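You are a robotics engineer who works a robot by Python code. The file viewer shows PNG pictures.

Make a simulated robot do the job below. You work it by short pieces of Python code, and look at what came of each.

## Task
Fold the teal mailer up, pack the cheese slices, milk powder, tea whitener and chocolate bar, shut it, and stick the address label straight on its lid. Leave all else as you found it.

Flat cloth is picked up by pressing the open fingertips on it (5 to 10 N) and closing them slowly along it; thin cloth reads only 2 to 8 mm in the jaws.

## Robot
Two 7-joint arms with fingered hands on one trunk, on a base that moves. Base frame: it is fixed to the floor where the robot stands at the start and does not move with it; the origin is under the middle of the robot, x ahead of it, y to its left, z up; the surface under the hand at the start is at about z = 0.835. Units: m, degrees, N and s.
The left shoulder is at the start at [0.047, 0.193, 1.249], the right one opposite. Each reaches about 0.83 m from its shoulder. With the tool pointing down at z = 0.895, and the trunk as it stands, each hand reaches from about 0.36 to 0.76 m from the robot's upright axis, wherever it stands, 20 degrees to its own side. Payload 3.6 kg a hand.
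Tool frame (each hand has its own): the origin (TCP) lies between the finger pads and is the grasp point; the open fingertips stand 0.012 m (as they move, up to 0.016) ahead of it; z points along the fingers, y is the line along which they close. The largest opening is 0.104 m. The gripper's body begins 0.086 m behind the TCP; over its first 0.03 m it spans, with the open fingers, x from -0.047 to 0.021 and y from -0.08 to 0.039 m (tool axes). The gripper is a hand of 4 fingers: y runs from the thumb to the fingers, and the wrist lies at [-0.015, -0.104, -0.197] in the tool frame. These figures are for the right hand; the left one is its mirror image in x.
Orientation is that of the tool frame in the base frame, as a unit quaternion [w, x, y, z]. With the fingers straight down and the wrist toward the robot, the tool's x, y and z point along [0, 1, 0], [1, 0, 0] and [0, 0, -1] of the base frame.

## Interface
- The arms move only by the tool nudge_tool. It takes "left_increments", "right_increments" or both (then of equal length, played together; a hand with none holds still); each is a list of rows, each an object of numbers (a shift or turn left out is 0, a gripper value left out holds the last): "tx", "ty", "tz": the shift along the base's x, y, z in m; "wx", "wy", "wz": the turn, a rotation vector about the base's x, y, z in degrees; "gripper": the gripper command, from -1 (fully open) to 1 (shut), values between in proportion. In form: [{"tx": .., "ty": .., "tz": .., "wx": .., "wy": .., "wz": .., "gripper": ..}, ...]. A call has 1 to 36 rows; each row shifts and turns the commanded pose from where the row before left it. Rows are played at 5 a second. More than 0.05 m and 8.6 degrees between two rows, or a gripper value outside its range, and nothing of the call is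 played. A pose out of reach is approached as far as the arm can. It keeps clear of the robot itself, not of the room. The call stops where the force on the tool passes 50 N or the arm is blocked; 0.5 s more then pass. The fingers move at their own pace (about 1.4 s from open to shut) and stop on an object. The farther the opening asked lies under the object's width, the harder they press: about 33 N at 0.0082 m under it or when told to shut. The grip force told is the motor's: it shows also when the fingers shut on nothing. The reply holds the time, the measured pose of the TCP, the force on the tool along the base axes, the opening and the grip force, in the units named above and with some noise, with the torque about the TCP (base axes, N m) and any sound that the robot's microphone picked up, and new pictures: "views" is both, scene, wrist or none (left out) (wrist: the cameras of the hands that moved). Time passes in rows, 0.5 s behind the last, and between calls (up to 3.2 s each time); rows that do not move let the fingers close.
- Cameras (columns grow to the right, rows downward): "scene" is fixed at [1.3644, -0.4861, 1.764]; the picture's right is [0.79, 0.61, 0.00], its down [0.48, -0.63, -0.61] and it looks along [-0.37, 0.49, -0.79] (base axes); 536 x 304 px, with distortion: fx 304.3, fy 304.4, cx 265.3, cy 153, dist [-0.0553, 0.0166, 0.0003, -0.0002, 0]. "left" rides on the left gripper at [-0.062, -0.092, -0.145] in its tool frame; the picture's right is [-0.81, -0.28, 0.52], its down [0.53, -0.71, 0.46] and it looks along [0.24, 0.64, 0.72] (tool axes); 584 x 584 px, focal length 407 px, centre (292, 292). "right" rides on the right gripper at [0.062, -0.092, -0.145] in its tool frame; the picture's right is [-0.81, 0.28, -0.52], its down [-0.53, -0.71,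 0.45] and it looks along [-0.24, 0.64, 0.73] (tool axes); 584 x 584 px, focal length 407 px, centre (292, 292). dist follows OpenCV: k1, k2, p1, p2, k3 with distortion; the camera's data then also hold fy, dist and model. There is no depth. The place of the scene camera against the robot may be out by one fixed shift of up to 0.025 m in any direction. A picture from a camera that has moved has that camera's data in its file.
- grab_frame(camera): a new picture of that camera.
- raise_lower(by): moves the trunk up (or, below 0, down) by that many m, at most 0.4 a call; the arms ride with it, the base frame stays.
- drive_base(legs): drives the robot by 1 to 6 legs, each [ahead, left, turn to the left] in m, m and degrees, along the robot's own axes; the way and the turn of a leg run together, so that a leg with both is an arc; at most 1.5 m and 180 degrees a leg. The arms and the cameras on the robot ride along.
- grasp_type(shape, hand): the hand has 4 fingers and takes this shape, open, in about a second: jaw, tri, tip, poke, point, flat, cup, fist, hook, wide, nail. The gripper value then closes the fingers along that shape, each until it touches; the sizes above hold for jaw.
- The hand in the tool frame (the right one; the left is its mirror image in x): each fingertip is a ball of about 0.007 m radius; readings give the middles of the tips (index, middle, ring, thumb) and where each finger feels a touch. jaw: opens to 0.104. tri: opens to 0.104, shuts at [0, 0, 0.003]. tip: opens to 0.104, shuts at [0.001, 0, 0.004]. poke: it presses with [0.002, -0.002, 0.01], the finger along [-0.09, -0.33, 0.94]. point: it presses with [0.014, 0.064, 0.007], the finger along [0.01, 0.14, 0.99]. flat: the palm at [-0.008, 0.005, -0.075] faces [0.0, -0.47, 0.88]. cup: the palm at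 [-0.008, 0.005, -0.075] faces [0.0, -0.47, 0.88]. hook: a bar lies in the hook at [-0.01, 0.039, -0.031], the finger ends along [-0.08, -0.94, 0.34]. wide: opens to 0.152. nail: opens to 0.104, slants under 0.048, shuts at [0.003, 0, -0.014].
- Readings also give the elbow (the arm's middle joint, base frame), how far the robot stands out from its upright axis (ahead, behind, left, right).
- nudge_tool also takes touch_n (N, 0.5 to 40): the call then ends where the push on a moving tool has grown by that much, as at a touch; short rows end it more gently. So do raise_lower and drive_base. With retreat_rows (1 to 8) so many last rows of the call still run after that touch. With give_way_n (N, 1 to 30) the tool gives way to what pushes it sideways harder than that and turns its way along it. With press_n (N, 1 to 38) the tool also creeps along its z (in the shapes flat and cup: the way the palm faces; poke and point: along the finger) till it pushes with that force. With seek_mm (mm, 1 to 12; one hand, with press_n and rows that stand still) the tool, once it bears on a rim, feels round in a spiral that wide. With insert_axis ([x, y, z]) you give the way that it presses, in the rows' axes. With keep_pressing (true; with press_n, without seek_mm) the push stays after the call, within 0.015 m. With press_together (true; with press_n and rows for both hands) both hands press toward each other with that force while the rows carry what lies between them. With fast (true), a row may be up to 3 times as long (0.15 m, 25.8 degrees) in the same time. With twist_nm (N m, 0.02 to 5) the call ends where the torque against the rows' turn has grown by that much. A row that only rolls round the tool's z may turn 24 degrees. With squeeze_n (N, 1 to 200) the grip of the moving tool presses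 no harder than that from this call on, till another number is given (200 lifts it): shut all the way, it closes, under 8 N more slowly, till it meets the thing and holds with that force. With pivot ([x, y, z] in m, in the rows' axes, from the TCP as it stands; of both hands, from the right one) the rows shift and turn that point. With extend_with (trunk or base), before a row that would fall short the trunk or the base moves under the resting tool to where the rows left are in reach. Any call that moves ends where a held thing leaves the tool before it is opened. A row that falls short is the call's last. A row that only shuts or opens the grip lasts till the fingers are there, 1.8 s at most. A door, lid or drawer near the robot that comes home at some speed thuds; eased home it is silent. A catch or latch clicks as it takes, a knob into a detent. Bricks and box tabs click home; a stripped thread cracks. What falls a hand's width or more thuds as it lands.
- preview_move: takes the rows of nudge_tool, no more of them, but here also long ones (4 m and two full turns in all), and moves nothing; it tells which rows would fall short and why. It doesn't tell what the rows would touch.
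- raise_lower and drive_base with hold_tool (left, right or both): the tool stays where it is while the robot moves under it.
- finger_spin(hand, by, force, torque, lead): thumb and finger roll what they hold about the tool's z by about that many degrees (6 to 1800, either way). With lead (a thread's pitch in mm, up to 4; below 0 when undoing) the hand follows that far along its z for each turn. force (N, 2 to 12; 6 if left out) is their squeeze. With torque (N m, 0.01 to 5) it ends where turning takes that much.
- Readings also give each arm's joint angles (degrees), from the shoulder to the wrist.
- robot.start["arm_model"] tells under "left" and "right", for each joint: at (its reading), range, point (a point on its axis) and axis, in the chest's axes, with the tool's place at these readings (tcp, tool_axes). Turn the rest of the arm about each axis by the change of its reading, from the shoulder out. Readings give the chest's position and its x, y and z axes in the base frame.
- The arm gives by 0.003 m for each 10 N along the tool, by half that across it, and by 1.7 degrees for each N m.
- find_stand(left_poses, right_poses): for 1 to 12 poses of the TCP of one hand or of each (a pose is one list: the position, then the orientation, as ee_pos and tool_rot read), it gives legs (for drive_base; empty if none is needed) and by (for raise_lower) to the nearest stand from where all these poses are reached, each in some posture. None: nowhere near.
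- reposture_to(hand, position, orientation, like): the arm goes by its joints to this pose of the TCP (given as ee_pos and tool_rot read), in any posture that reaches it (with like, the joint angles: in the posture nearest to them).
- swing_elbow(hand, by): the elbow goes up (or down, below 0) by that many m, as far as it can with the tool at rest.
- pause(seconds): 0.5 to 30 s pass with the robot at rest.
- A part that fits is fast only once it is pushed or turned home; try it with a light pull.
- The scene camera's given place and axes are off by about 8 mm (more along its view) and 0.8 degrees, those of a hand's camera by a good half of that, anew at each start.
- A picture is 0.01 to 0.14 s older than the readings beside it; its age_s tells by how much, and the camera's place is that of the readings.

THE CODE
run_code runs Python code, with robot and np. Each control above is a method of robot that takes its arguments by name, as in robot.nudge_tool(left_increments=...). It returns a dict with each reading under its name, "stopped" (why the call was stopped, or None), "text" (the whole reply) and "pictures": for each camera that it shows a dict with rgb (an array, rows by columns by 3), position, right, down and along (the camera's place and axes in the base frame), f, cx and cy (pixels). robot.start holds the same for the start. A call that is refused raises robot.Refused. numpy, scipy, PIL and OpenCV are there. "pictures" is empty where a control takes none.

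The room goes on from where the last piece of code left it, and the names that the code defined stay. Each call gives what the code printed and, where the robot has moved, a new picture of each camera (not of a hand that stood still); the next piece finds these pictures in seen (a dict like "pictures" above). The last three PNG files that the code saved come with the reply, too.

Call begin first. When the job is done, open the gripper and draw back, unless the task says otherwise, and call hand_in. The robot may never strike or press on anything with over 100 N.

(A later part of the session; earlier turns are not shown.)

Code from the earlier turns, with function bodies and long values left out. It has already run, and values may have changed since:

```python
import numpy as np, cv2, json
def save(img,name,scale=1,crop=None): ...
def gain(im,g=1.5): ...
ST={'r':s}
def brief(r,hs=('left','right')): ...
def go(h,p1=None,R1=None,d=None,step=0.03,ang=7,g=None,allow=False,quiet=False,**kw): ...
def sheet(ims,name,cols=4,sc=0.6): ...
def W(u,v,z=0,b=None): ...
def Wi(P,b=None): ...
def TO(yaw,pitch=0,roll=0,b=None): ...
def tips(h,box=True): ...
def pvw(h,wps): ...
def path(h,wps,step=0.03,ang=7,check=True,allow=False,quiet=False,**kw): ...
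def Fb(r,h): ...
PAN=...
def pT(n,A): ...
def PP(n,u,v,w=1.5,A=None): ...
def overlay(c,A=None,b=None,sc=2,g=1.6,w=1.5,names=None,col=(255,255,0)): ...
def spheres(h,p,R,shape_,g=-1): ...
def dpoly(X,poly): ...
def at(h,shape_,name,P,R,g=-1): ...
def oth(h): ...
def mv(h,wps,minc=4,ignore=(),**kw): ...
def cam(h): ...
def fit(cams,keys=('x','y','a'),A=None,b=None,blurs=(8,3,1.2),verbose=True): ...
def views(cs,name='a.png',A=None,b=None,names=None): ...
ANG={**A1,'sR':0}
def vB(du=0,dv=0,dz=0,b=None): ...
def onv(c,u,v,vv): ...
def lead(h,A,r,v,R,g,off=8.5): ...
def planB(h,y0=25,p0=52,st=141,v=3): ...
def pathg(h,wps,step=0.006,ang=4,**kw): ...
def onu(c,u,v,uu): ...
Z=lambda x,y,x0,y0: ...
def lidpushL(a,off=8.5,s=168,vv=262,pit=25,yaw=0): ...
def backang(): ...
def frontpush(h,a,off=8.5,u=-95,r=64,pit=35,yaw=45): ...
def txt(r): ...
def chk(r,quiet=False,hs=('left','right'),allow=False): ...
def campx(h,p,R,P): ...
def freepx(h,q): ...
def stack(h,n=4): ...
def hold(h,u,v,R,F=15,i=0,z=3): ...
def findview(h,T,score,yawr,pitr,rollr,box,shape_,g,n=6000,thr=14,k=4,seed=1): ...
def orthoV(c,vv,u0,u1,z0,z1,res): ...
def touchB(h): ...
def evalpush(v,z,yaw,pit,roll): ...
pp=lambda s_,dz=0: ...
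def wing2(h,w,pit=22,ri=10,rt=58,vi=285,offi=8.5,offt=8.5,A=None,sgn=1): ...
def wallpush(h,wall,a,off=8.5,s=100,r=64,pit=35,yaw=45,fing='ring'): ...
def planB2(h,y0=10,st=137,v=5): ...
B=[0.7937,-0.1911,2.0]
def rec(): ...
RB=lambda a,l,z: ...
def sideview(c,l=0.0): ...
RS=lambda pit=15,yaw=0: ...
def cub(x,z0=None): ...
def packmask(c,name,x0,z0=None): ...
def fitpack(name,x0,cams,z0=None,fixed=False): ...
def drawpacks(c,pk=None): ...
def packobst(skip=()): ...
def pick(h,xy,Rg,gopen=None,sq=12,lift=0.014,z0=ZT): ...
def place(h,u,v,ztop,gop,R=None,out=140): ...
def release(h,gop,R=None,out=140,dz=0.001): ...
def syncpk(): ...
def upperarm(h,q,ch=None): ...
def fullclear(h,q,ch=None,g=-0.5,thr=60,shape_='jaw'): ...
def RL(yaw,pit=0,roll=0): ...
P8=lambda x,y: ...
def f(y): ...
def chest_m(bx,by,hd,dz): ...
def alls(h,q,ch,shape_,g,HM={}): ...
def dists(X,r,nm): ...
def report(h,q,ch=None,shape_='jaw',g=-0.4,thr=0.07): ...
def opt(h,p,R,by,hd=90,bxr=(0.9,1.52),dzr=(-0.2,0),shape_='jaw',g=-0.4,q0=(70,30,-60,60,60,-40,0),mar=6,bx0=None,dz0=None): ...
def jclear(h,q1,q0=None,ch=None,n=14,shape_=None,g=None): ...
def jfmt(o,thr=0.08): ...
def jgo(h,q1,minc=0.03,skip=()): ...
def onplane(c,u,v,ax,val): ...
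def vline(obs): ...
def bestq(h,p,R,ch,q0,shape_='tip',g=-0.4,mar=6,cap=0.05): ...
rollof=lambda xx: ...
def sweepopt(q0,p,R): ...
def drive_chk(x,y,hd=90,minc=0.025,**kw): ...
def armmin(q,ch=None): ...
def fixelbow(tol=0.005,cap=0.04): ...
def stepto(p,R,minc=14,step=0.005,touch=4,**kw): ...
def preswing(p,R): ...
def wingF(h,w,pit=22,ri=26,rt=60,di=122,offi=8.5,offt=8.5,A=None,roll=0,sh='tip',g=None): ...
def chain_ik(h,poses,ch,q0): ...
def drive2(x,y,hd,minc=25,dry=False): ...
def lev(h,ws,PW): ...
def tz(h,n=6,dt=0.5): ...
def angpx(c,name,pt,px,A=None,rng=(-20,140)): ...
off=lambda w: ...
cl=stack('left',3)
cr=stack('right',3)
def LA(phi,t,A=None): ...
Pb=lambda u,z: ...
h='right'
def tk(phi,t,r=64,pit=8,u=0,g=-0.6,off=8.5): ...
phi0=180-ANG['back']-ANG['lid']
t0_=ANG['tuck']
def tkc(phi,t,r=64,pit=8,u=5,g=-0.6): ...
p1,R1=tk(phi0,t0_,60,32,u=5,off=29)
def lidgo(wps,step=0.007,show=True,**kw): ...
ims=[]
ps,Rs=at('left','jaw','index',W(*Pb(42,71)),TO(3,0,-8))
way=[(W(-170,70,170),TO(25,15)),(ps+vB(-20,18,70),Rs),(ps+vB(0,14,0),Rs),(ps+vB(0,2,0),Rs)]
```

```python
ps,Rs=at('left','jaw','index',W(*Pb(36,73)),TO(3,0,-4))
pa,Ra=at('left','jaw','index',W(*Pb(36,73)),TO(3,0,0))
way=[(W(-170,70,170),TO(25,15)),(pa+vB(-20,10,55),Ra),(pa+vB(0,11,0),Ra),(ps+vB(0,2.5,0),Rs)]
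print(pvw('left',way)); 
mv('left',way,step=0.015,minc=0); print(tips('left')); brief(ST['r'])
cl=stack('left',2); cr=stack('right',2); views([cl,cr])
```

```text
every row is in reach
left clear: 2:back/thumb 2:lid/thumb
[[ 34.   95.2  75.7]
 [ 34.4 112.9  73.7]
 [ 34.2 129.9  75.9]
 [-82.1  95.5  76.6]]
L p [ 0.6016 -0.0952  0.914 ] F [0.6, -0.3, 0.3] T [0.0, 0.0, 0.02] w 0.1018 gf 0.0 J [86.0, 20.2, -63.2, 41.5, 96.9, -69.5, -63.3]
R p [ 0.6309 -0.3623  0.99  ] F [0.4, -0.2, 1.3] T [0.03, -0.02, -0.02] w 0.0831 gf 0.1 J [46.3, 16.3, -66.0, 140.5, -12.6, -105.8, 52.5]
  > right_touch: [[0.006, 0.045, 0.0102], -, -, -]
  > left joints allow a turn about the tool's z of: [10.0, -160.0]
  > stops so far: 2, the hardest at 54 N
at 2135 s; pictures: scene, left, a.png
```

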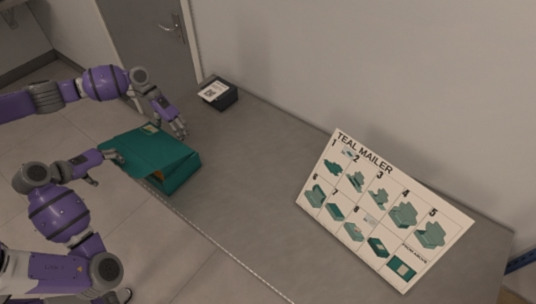

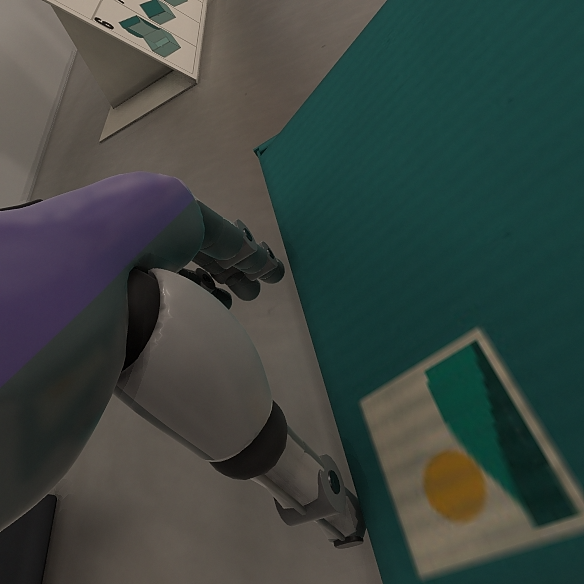

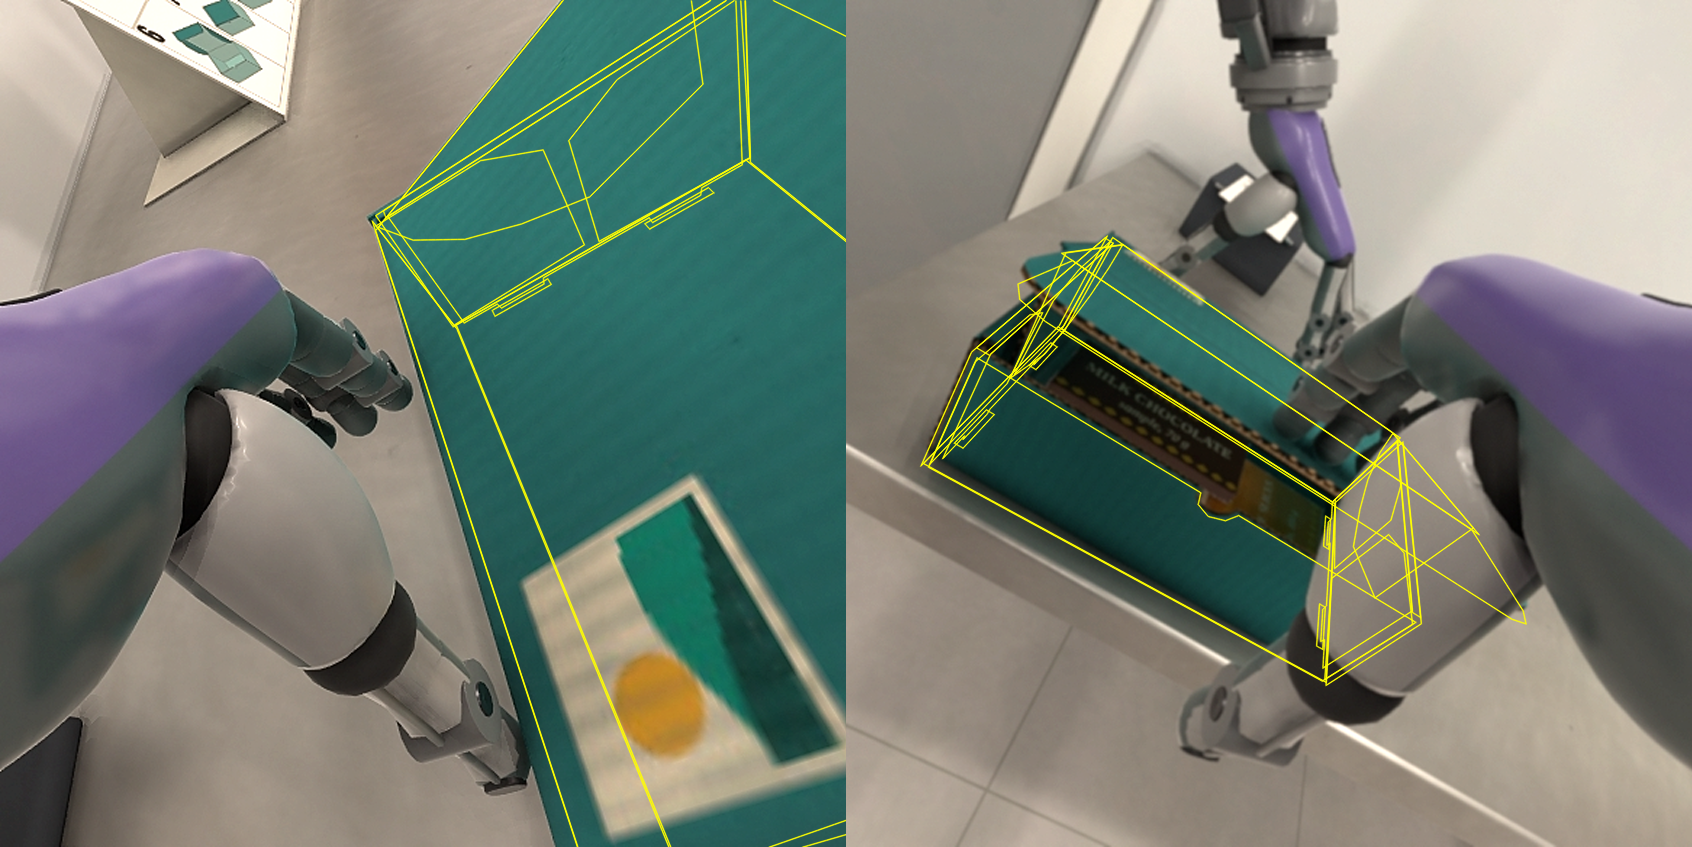

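```python
go('left',d=vB(0,-1,-3),quiet=True)
from scipy.optimize import brentq
ANG['back']=88.0
E_=PP('front',0,-162,0)
def die_t(phi):
    def f(t):
        Rp,tt=pT('tuck',LA(phi,t)); return ((E_-tt)@Rp)[2]-3
    return brentq(f,-5,100)
for ph in (0,0.5,1,2,3,4): print(ph,round(die_t(ph),1),np.round(Wi(tk(ph,die_t(ph),62,8)[0])))
seq1=[tkc(14,5,60,13),tkc(8,5,61,10),tkc(2,5,62,8)]
seq2=[tkc(ph,die_t(ph),62,8) for ph in (0.5,1,2,3)]
print(pvw(h,seq1+seq2))
lidgo(seq1); print(ST['r']['right_joint angles'])
for w_ in seq2[:3]: lidgo([w_],step=0.003)
cl=stack('left',2); cr=stack('right',2); views([cl,cr],A=LA(2,die_t(2)))
```

```text
0 3.1 [ -11. -187.   86.]
0.5 12.1 [ -11. -187.   78.]
1 20.4 [ -11. -186.   71.]
2 34.4 [ -11. -181.   61.]
3 45.0 [ -11. -176.   54.]
4 53.0 [ -11. -171.   51.]
every row is in reach
mid [   7.5 -138.3   92.5] F [-0.3  0.3  0.6] touch [[6.6, -137.6, 85.1]] other [0.2 0.3 0.4]
[40.9, 20.0, -66.7, 135.7, -10.0, -99.9, 55.1]
mid [   3.9 -137.8   84.2] F [ 0.9 -0.6  3.6] touch [[2.9, -135.5, 76.7]] other [0.  0.6 0.1]
mid [   4.9 -138.    75.9] F [ 1.1 -0.6  5.9] touch [[4.2, -136.0, 67.6]] other [0.3 0.1 0.2]
mid [   3.4 -130.9   65.1] F [ 1.1 -1.3  5.6] touch [[-17.1, -125.7, 59.1], [3.4, -129.2, 57.2]] other [ 0.   0.5 -0. ]
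at 2146 s; pictures: scene, right, left, a.png
```

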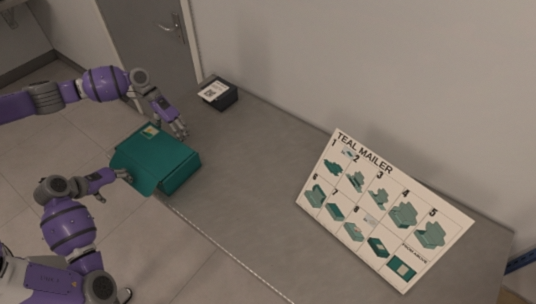

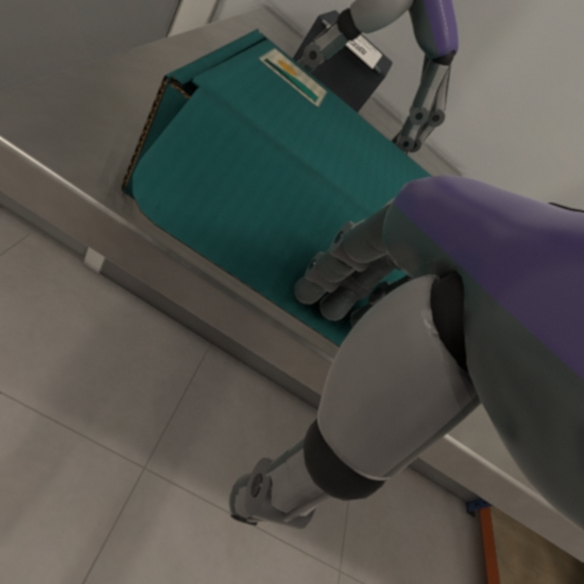

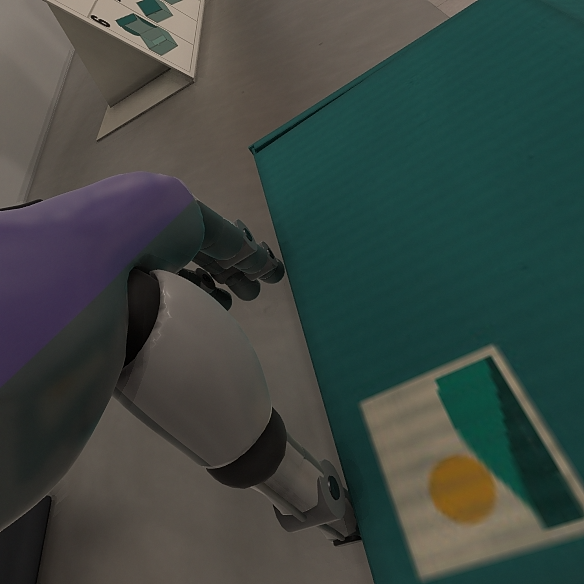

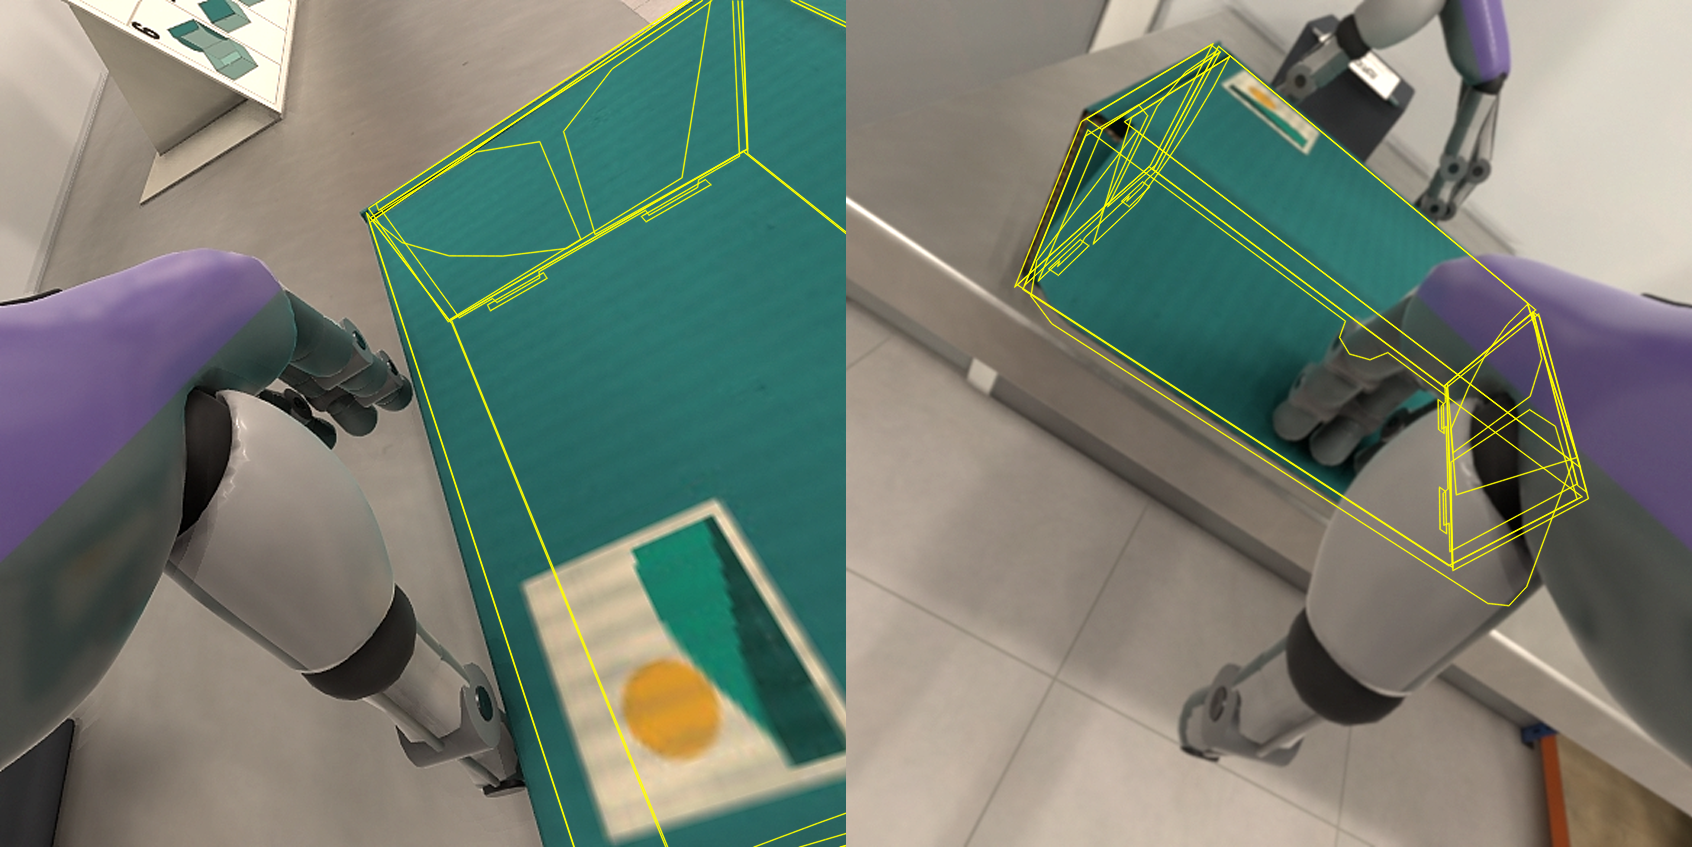

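```python
for ph in (3,4,5,6):
    lidgo([tkc(ph,die_t(ph),62,8)],step=0.002)
    if np.linalg.norm(Fb(ST['r'],h))>8.5: break
print(ph,die_t(ph))
cr=stack('right',2); A3,b3=fit([cr],keys=('lid','tuck'),A=LA(ph+2,die_t(ph)+3),blurs=(3,1.5)); print(180-A3['back']-A3['lid'],A3['tuck'])
views([cam('left'),cr],A=A3)
```

```text
mid [   4.  -127.1   54.6] F [-1.7 -2.5  4.2] touch [[-16.5, -121.5, 47.8], [4.4, -124.8, 46.4]] other [-0.8  1.3  0.2]
mid [   7.9 -121.7   53.8] F [-0.8 -3.6  2. ] touch [[-12.2, -118.3, 46.9]] other [-0.5  1.9 -0.2]
mid [   6.2 -120.7   53.5] F [ 1.9 -3.4  2.3] touch [[-15.4, -113.4, 47.5]] other [-0.4  2.5 -0.4]
mid [   3.8 -113.1   50.6] F [ 0.3 -4.2  1.6] touch [[-13.4, -107.8, 45.2]] other [-0.6  2.9 -0.6]
6 63.97621517388793
fit [ 0.6303 -0.1926  2.8006] {'front': 88.8, 'back': 88.0, 'wR': 91.0, 'lid': 77.7, 'efL': 90.0, 'efR': 90.0, 'ebR': 90.0, 'sR': 90.0, 'ebL': 90.0, 'sL': 90.0, 'tL': 88.0, 'iL': 92.0, 'tR': 90.0, 'iR': 90.0, 'tuck': 63.2, 'wL': 92.5}
14.299999999999997 63.2
at 2158 s; pictures: scene, right, left, a.png
```

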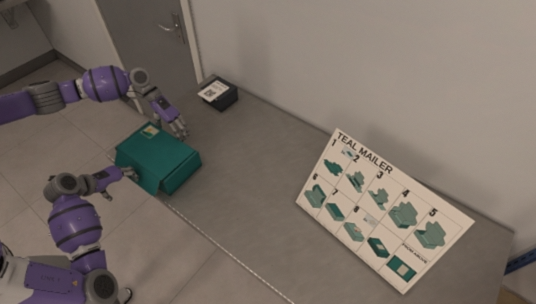

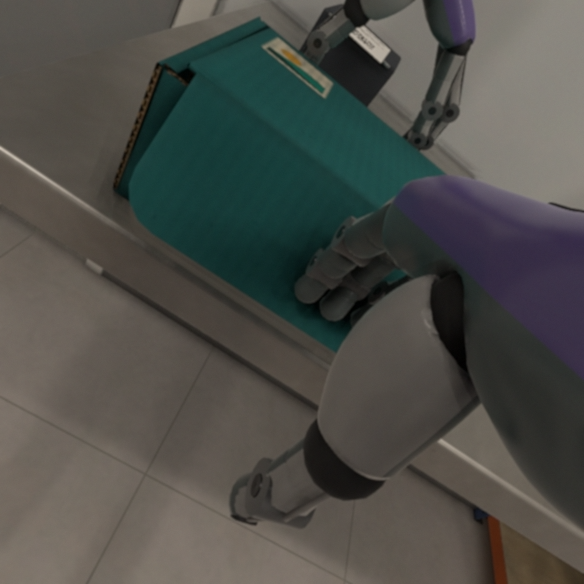

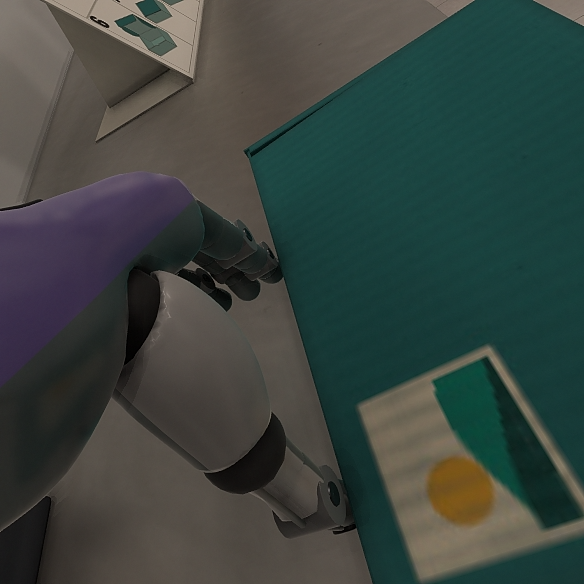

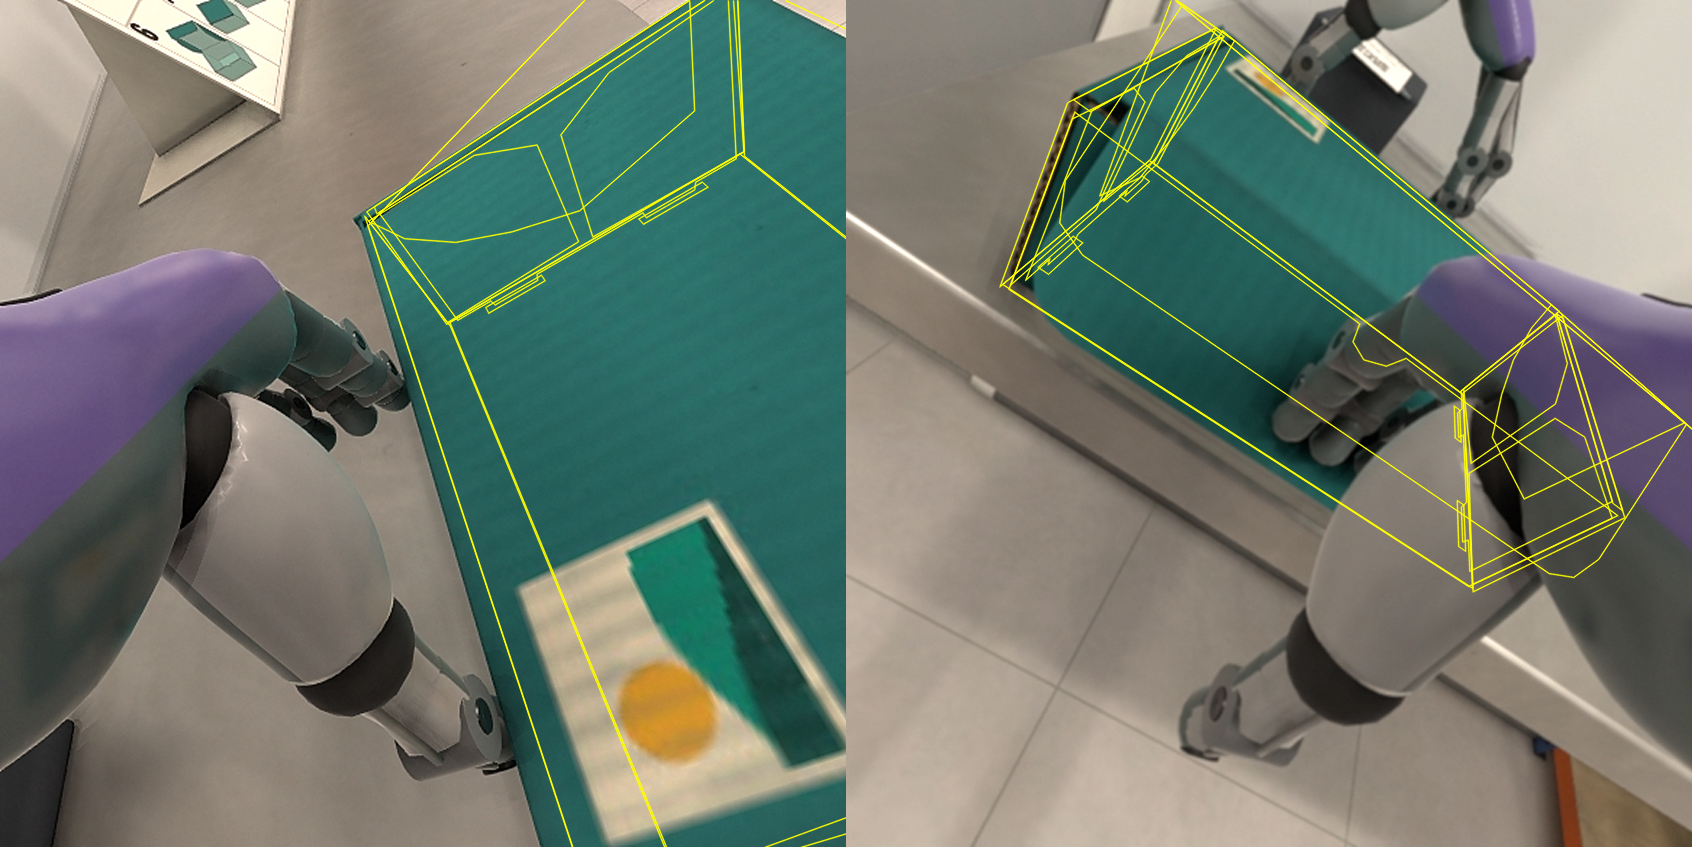

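```python
B[1]+=0.002
for ph in (8,10,12):
    lidgo([tkc(ph,die_t(ph),63,8)],step=0.002)
    if np.linalg.norm(Fb(ST['r'],h))>8.5: break
print(ph,die_t(ph))
cr=stack('right',2); views([cam('left'),cr],A=LA(ph,die_t(ph)))
```

```text
mid [   3.8 -110.4   53.4] F [-0.5 -3.9  1.5] touch [[-15.3, -105.0, 47.8]] other [-0.4  2.9 -0.6]
mid [   4.9 -106.5   59. ] F [-0.2 -3.6  0.6] touch [[-14.8, -101.7, 54.3]] other [-0.6  3.2 -0.5]
mid [   6.4 -105.    59.6] F [ 0.5 -5.2  0.9] touch [[-12.6, -100.7, 53.6]] other [-0.3  3.7 -0.1]
12 80.09789467407464
at 2166 s; pictures: scene, right, a.png
```

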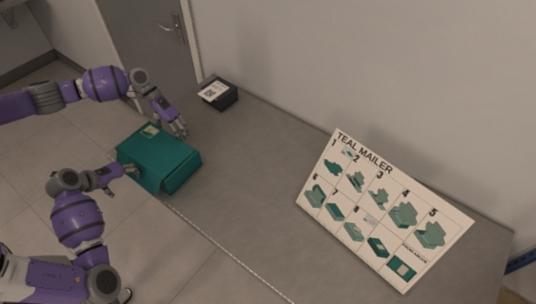

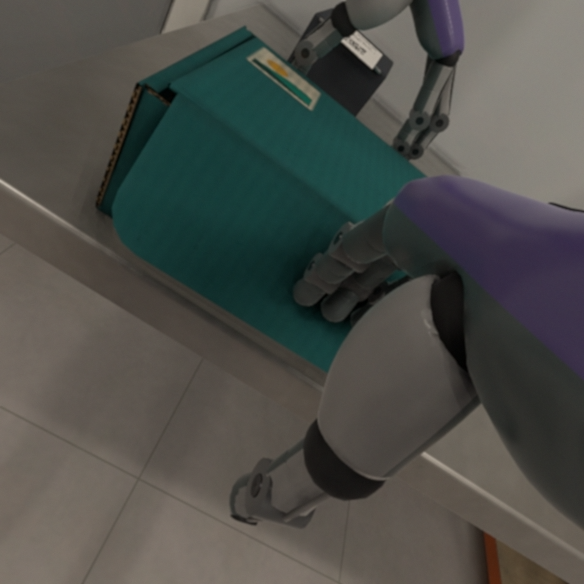

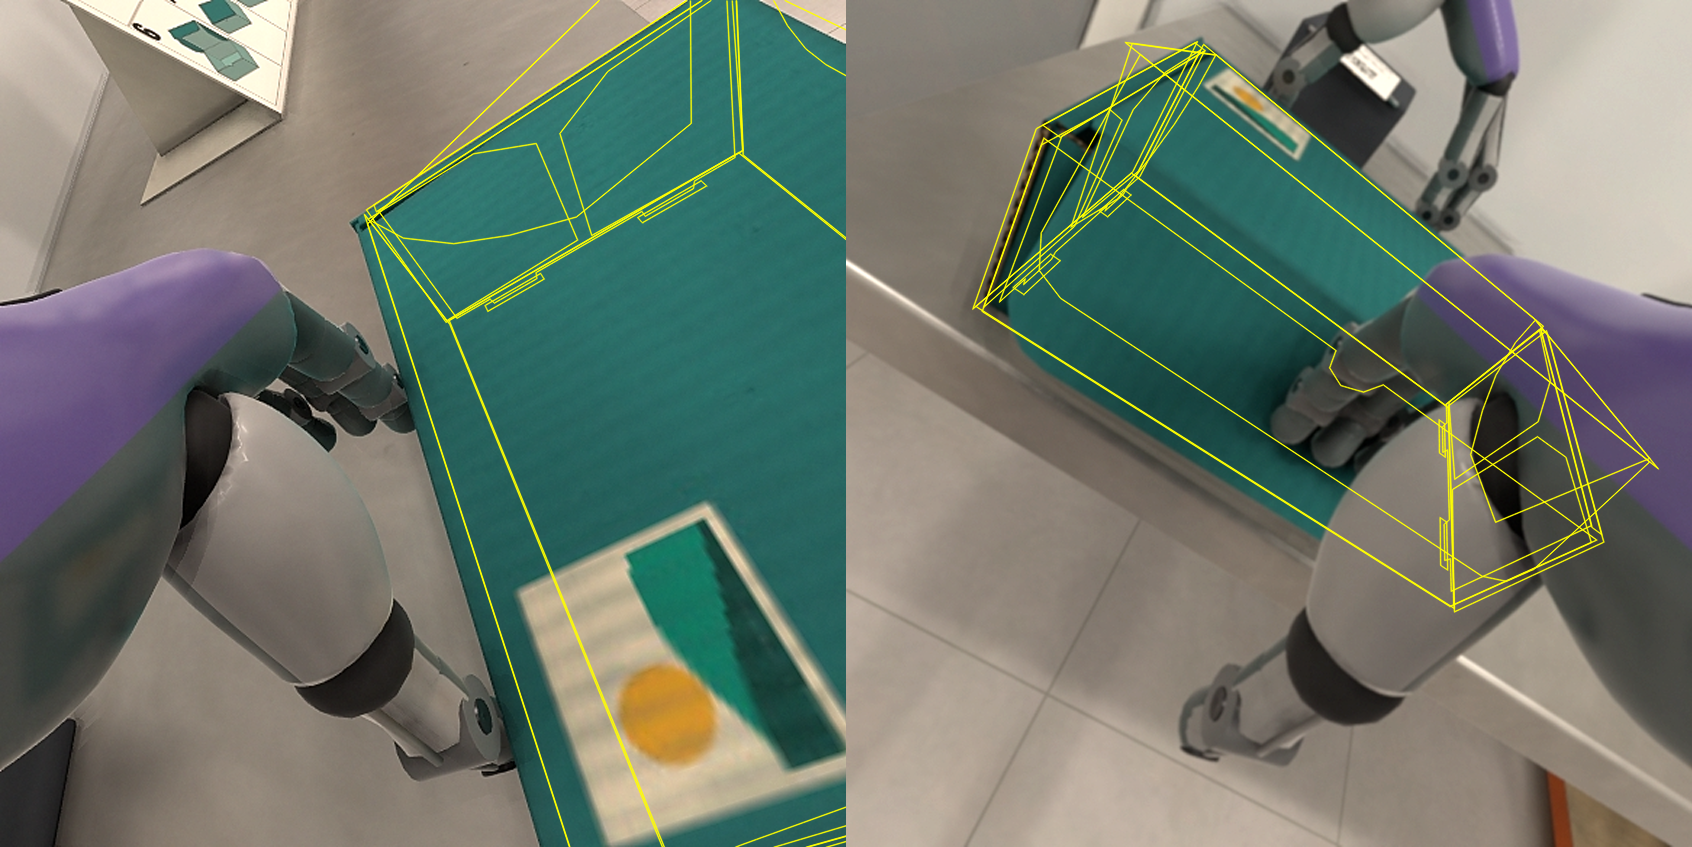

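```python
B[1]+=0.002
lidgo([tkc(4,die_t(4),60,8),tkc(3,38,60,8),tkc(4,30,60,8)],step=0.004)
lidgo([tkc(12,27,60,12),tkc(20,26,60,16)],step=0.006)
lidgo([tkc(28,24,60,20),tkc(36,22,60,24)],step=0.006)
print(tips('left'),ST['r'].get('left_touch'))
cr=stack('right',2); cl=stack('left',2); views([cl,cr],A=LA(28,28))
```

```text
mid [   4.1 -129.7   76.5] F [ 0.  -0.7 -0.2] touch [[-16.5, -125.5, 71.1]] other [-0.4  1.2 -0.4]
mid [   4.1 -124.4  140.3] F [ 0.2  0.2 -0. ] touch [[-16.5, -119.7, 135.6]] other [-0.6  1.  -0.1]
mid [   4.8 -102.   200.9] F [-0.1  0.3 -0. ] touch [[-15.8, -96.6, 196.8]] other [-0.1  0.6 -0.3]
[[ 35.3  91.1  71.4]
 [ 34.7 108.9  69.4]
 [ 34.6 125.9  71.6]
 [-78.6  90.7  72.2]] [None, None, None, [-0.0091, -0.0547, 0.0014]]
at 2179 s; pictures: scene, right, left, a.png
```

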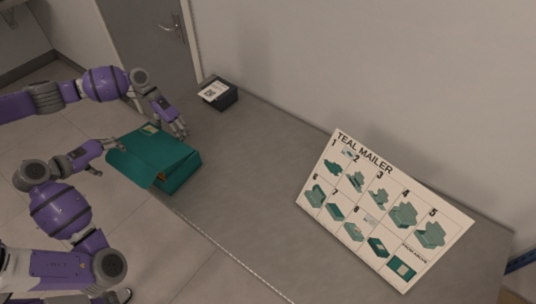

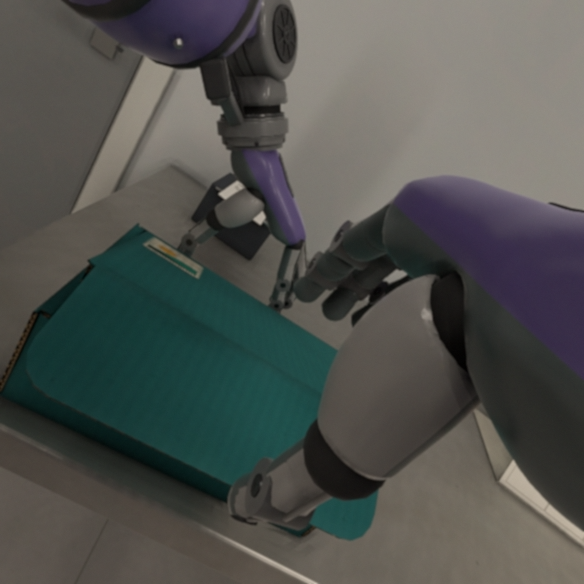

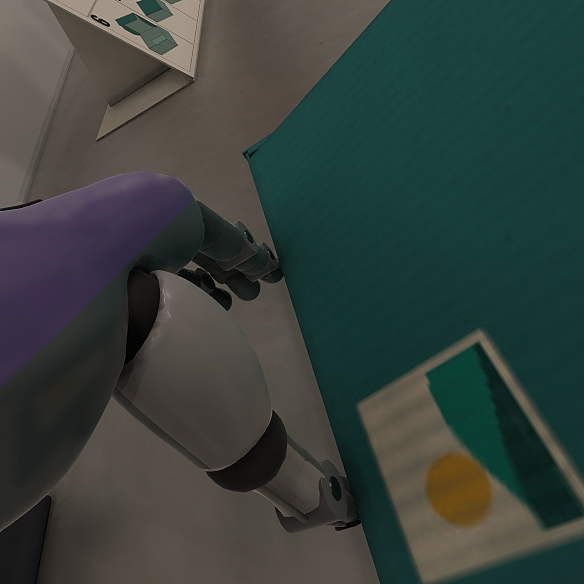

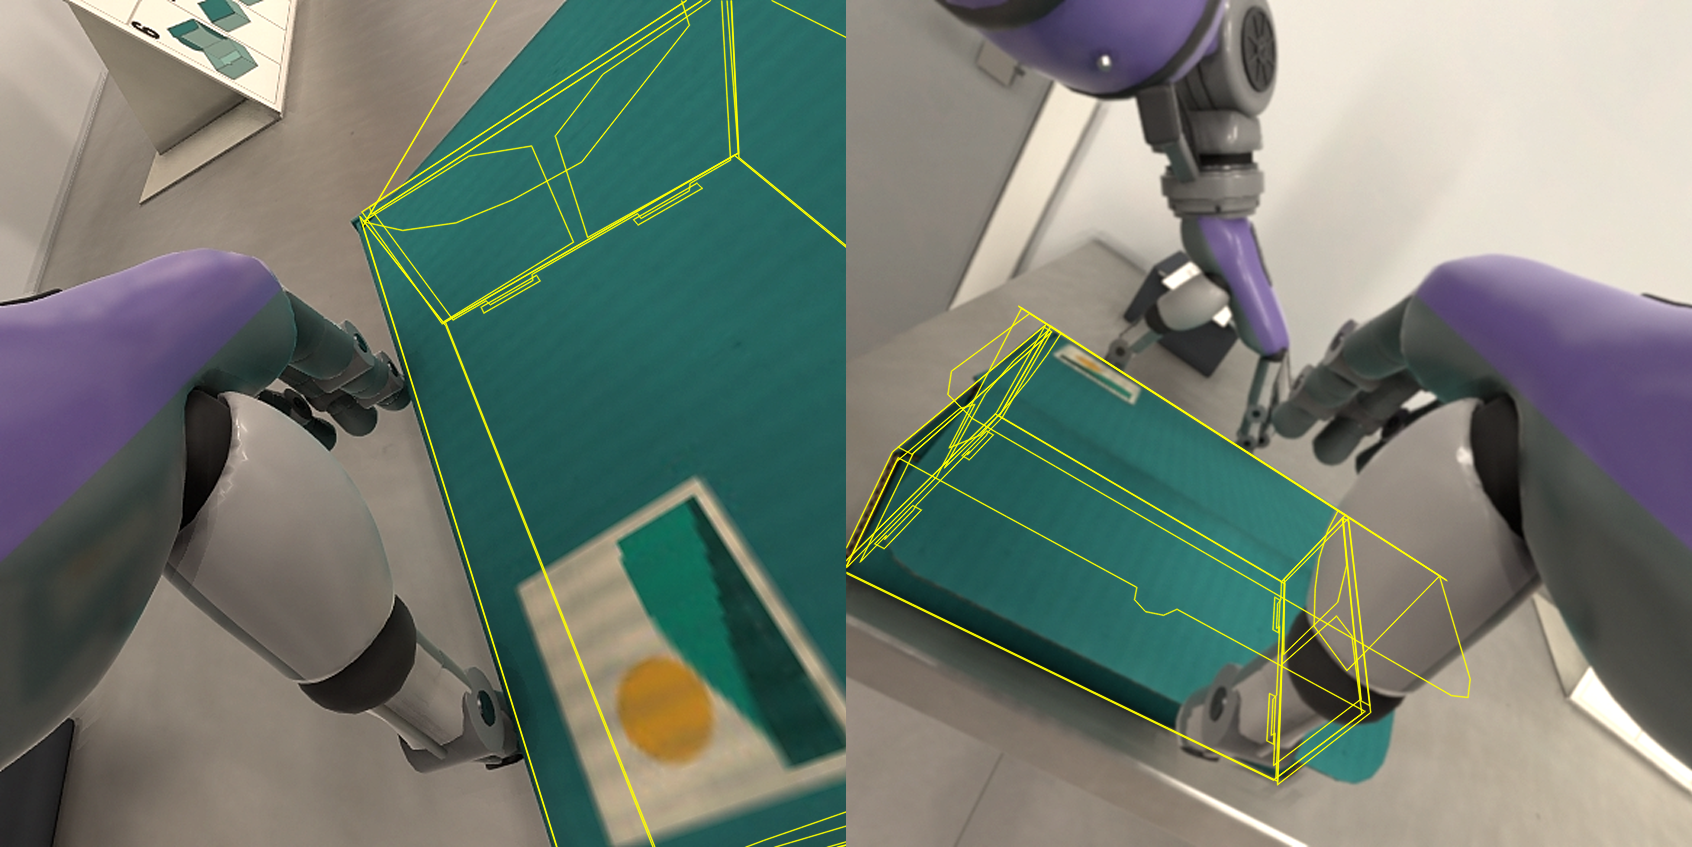

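```python
A3,b3=fit([cr,cl],keys=('x','y','a','lid','tuck'),A=LA(17,36),blurs=(3,1.5,1)); print(180-A3['back']-A3['lid'],A3['tuck'])
print(angpx(cr,'lid',(-118,324),(88,260),A=A3,rng=(50,95)))
views([cl,cr],A=A3,b=b3)
```

```text
fit [ 0.6324 -0.1882  2.301 ] {'front': 88.8, 'back': 88.0, 'wR': 91.0, 'lid': 75.7, 'efL': 90.0, 'efR': 90.0, 'ebR': 90.0, 'sR': 90.0, 'ebL': 90.0, 'sL': 90.0, 'tL': 88.0, 'iL': 92.0, 'tR': 90.0, 'iR': 90.0, 'tuck': 35.9, 'wL': 92.5}
16.299999999999997 35.9
(np.float64(76.5), np.float64(1.2))
at 2179 s; pictures: a.png
```

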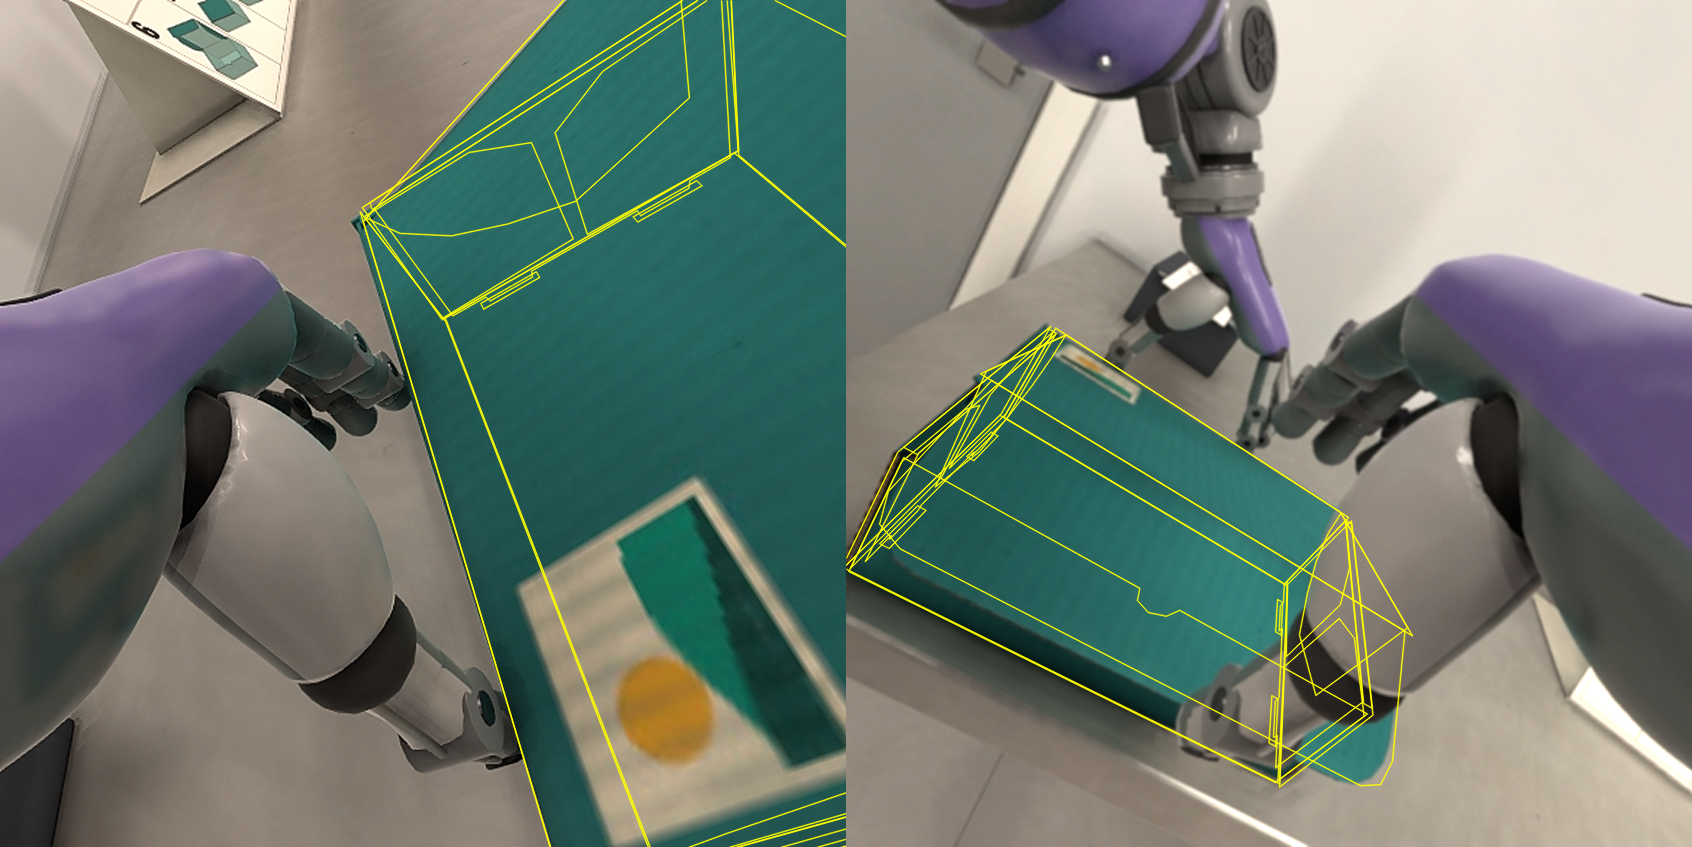

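```python
ANG.update(LA(16,36)); B[:]=[0.6318,-0.1885,2.4]; syncpk()
Ed=PP('tuck',0,324+74.5); print('edge',Ed)
def ft(v,z,pit=9,u=-3): return at('right','jaw','middle',W(u,v,z),TO(90,pit),-0.6)
way=[ft(-122,160,18),ft(-150,122,10),ft(-156,108,8),ft(-156,Ed[2]-9,8)]
print(pvw(h,way+[ft(-120,93),ft(-82,93),ft(-80,93,-6),ft(-76,120,-6)]))
mv(h,way,step=0.012,minc=3); print(tips(h)); brief(ST['r'],(h,))
cr=stack('right',3); save(overlay(cr,ANG,B,sc=2.5),'a.png')
```

```text
edge [   0.         -139.42976312  102.57121948]
every row is in reach
right clear: 5:tuck/index
[[ -20.7 -155.1   95.4]
 [  -3.2 -155.3   94.9]
 [  14.4 -156.1   99. ]
 [ -13.7 -253.2   82.6]]
R p [ 0.6266 -0.3932  0.9276] F [-1.0, -0.4, 0.9] T [0.03, -0.02, 0.01] w 0.0822 gf 0.1 J [40.2, 18.9, -69.2, 136.8, -12.8, -102.2, 56.0]
  > left_touch: [-, -, -, [-0.0095, -0.055, -0.0005]]
  > right joints allow a turn about the tool's z of: [40.0, -290.0]
  > stops so far: 2, the hardest at 54 N
at 2185 s; pictures: scene, right, a.png
```

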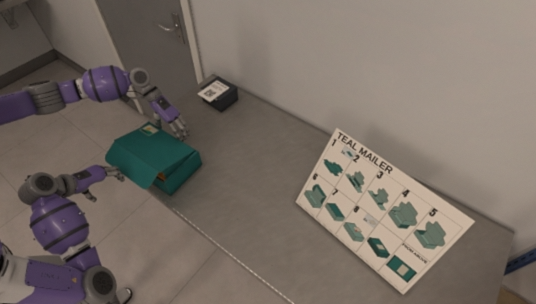

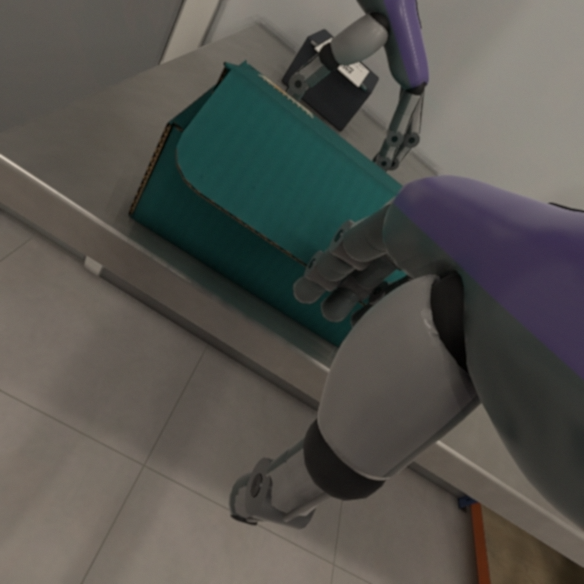

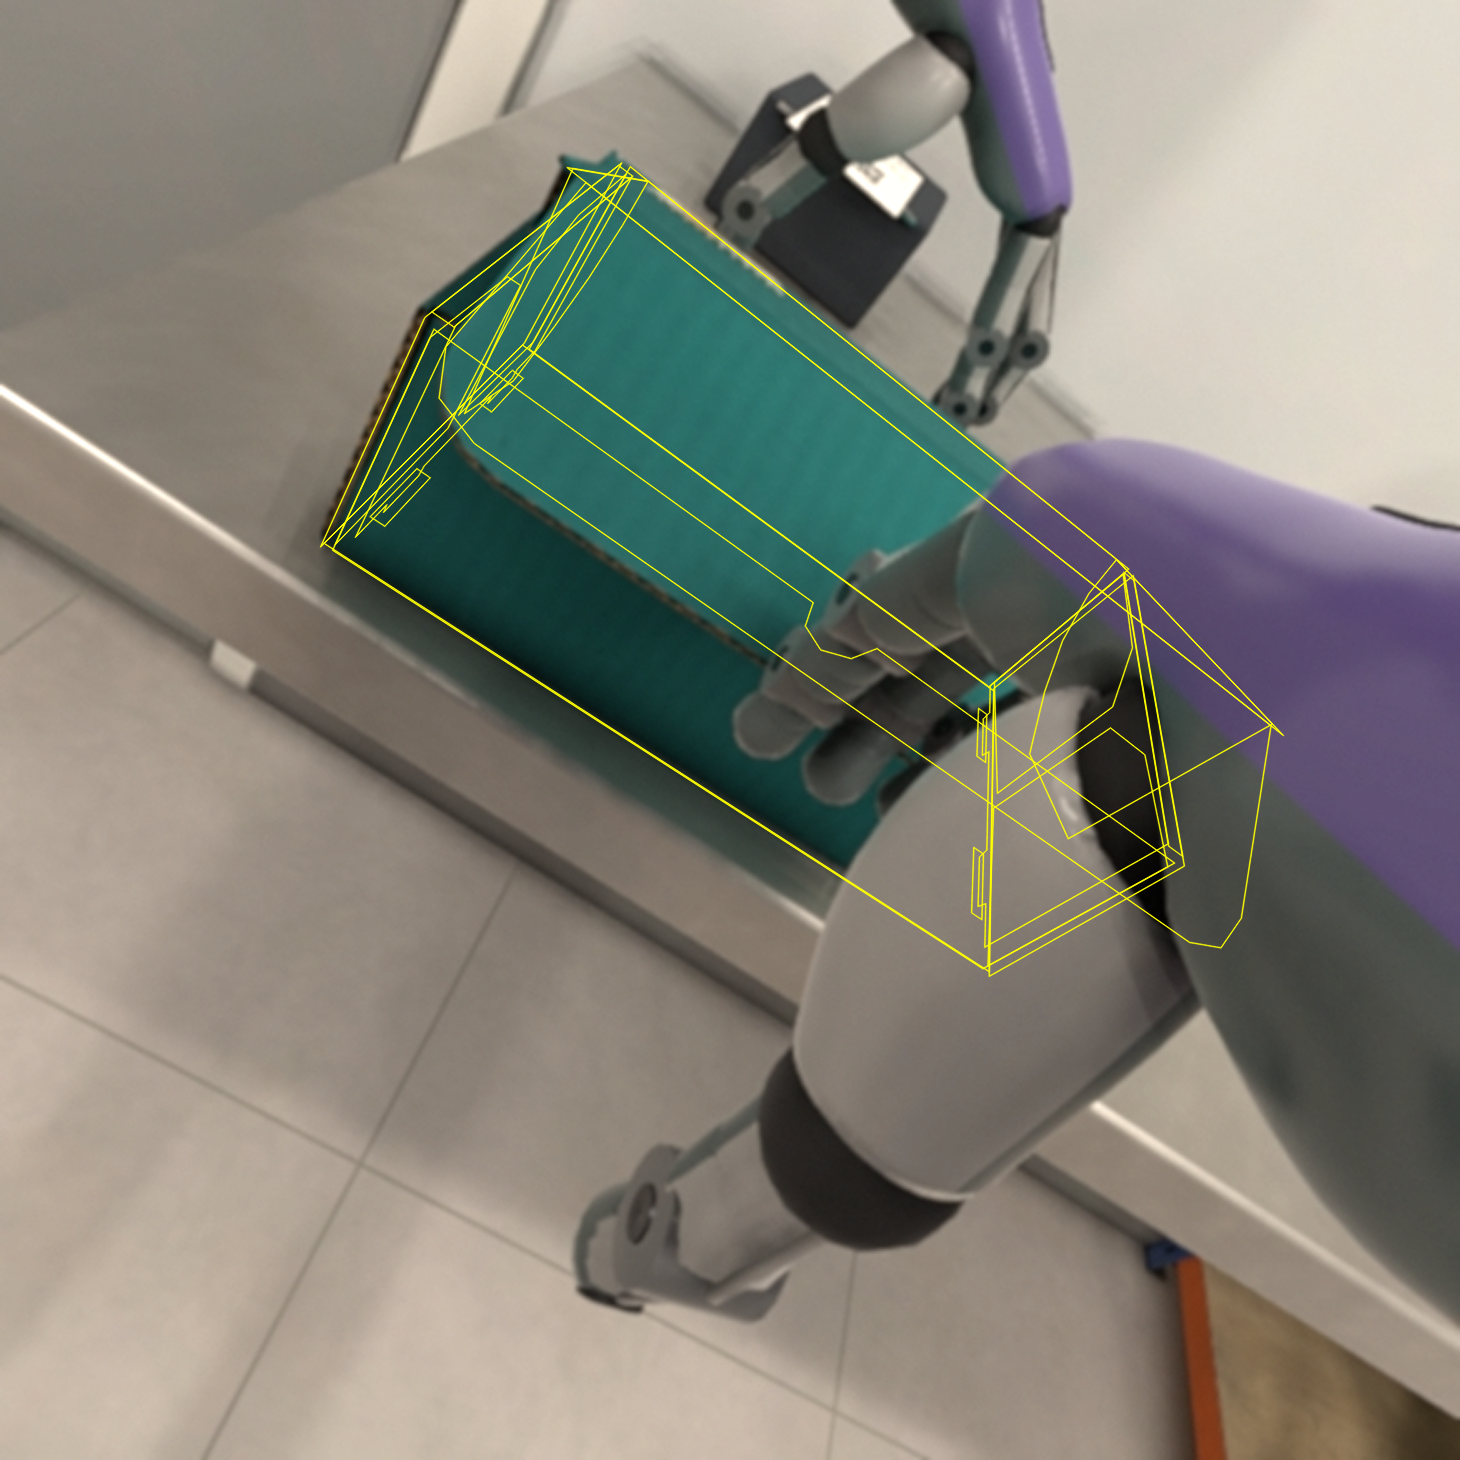

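```python
ims=[]
for v_,z_ in ((-150,91),(-138,91),(-124,92),(-110,93)):
    lidgo([ft(v_,z_,8)],step=0.003); ims.append(gain(cam(h)['rgb']))
sheet(ims[1:],'a.png',3,0.99)
```

```text
mid [  -4.1 -149.1   89. ] F [0.3 0.1 0.3] touch [[-24.8, -145.1, 83.7]] other [-0.4  0.9 -0.2]
mid [  -3.2 -139.5   91.7] F [-0.4 -2.6  0.2] touch [[-3.2, -131.1, 91.9]] other [ 0.1  1.9 -0.2]
mid [  -1.1 -123.5   90.7] F [ 1.  -3.5  0.1] touch [[-18.5, -116.6, 89.7], [-2.0, -116.6, 89.8]] other [-0.4  3.  -0.5]
mid [  -1.6 -110.5   93. ] F [ 0.8 -3.7  0. ] touch [[-3.2, -102.5, 92.4]] other [ 0.1  3.5 -0.4]
at 2196 s; pictures: scene, right, left, a.png
```

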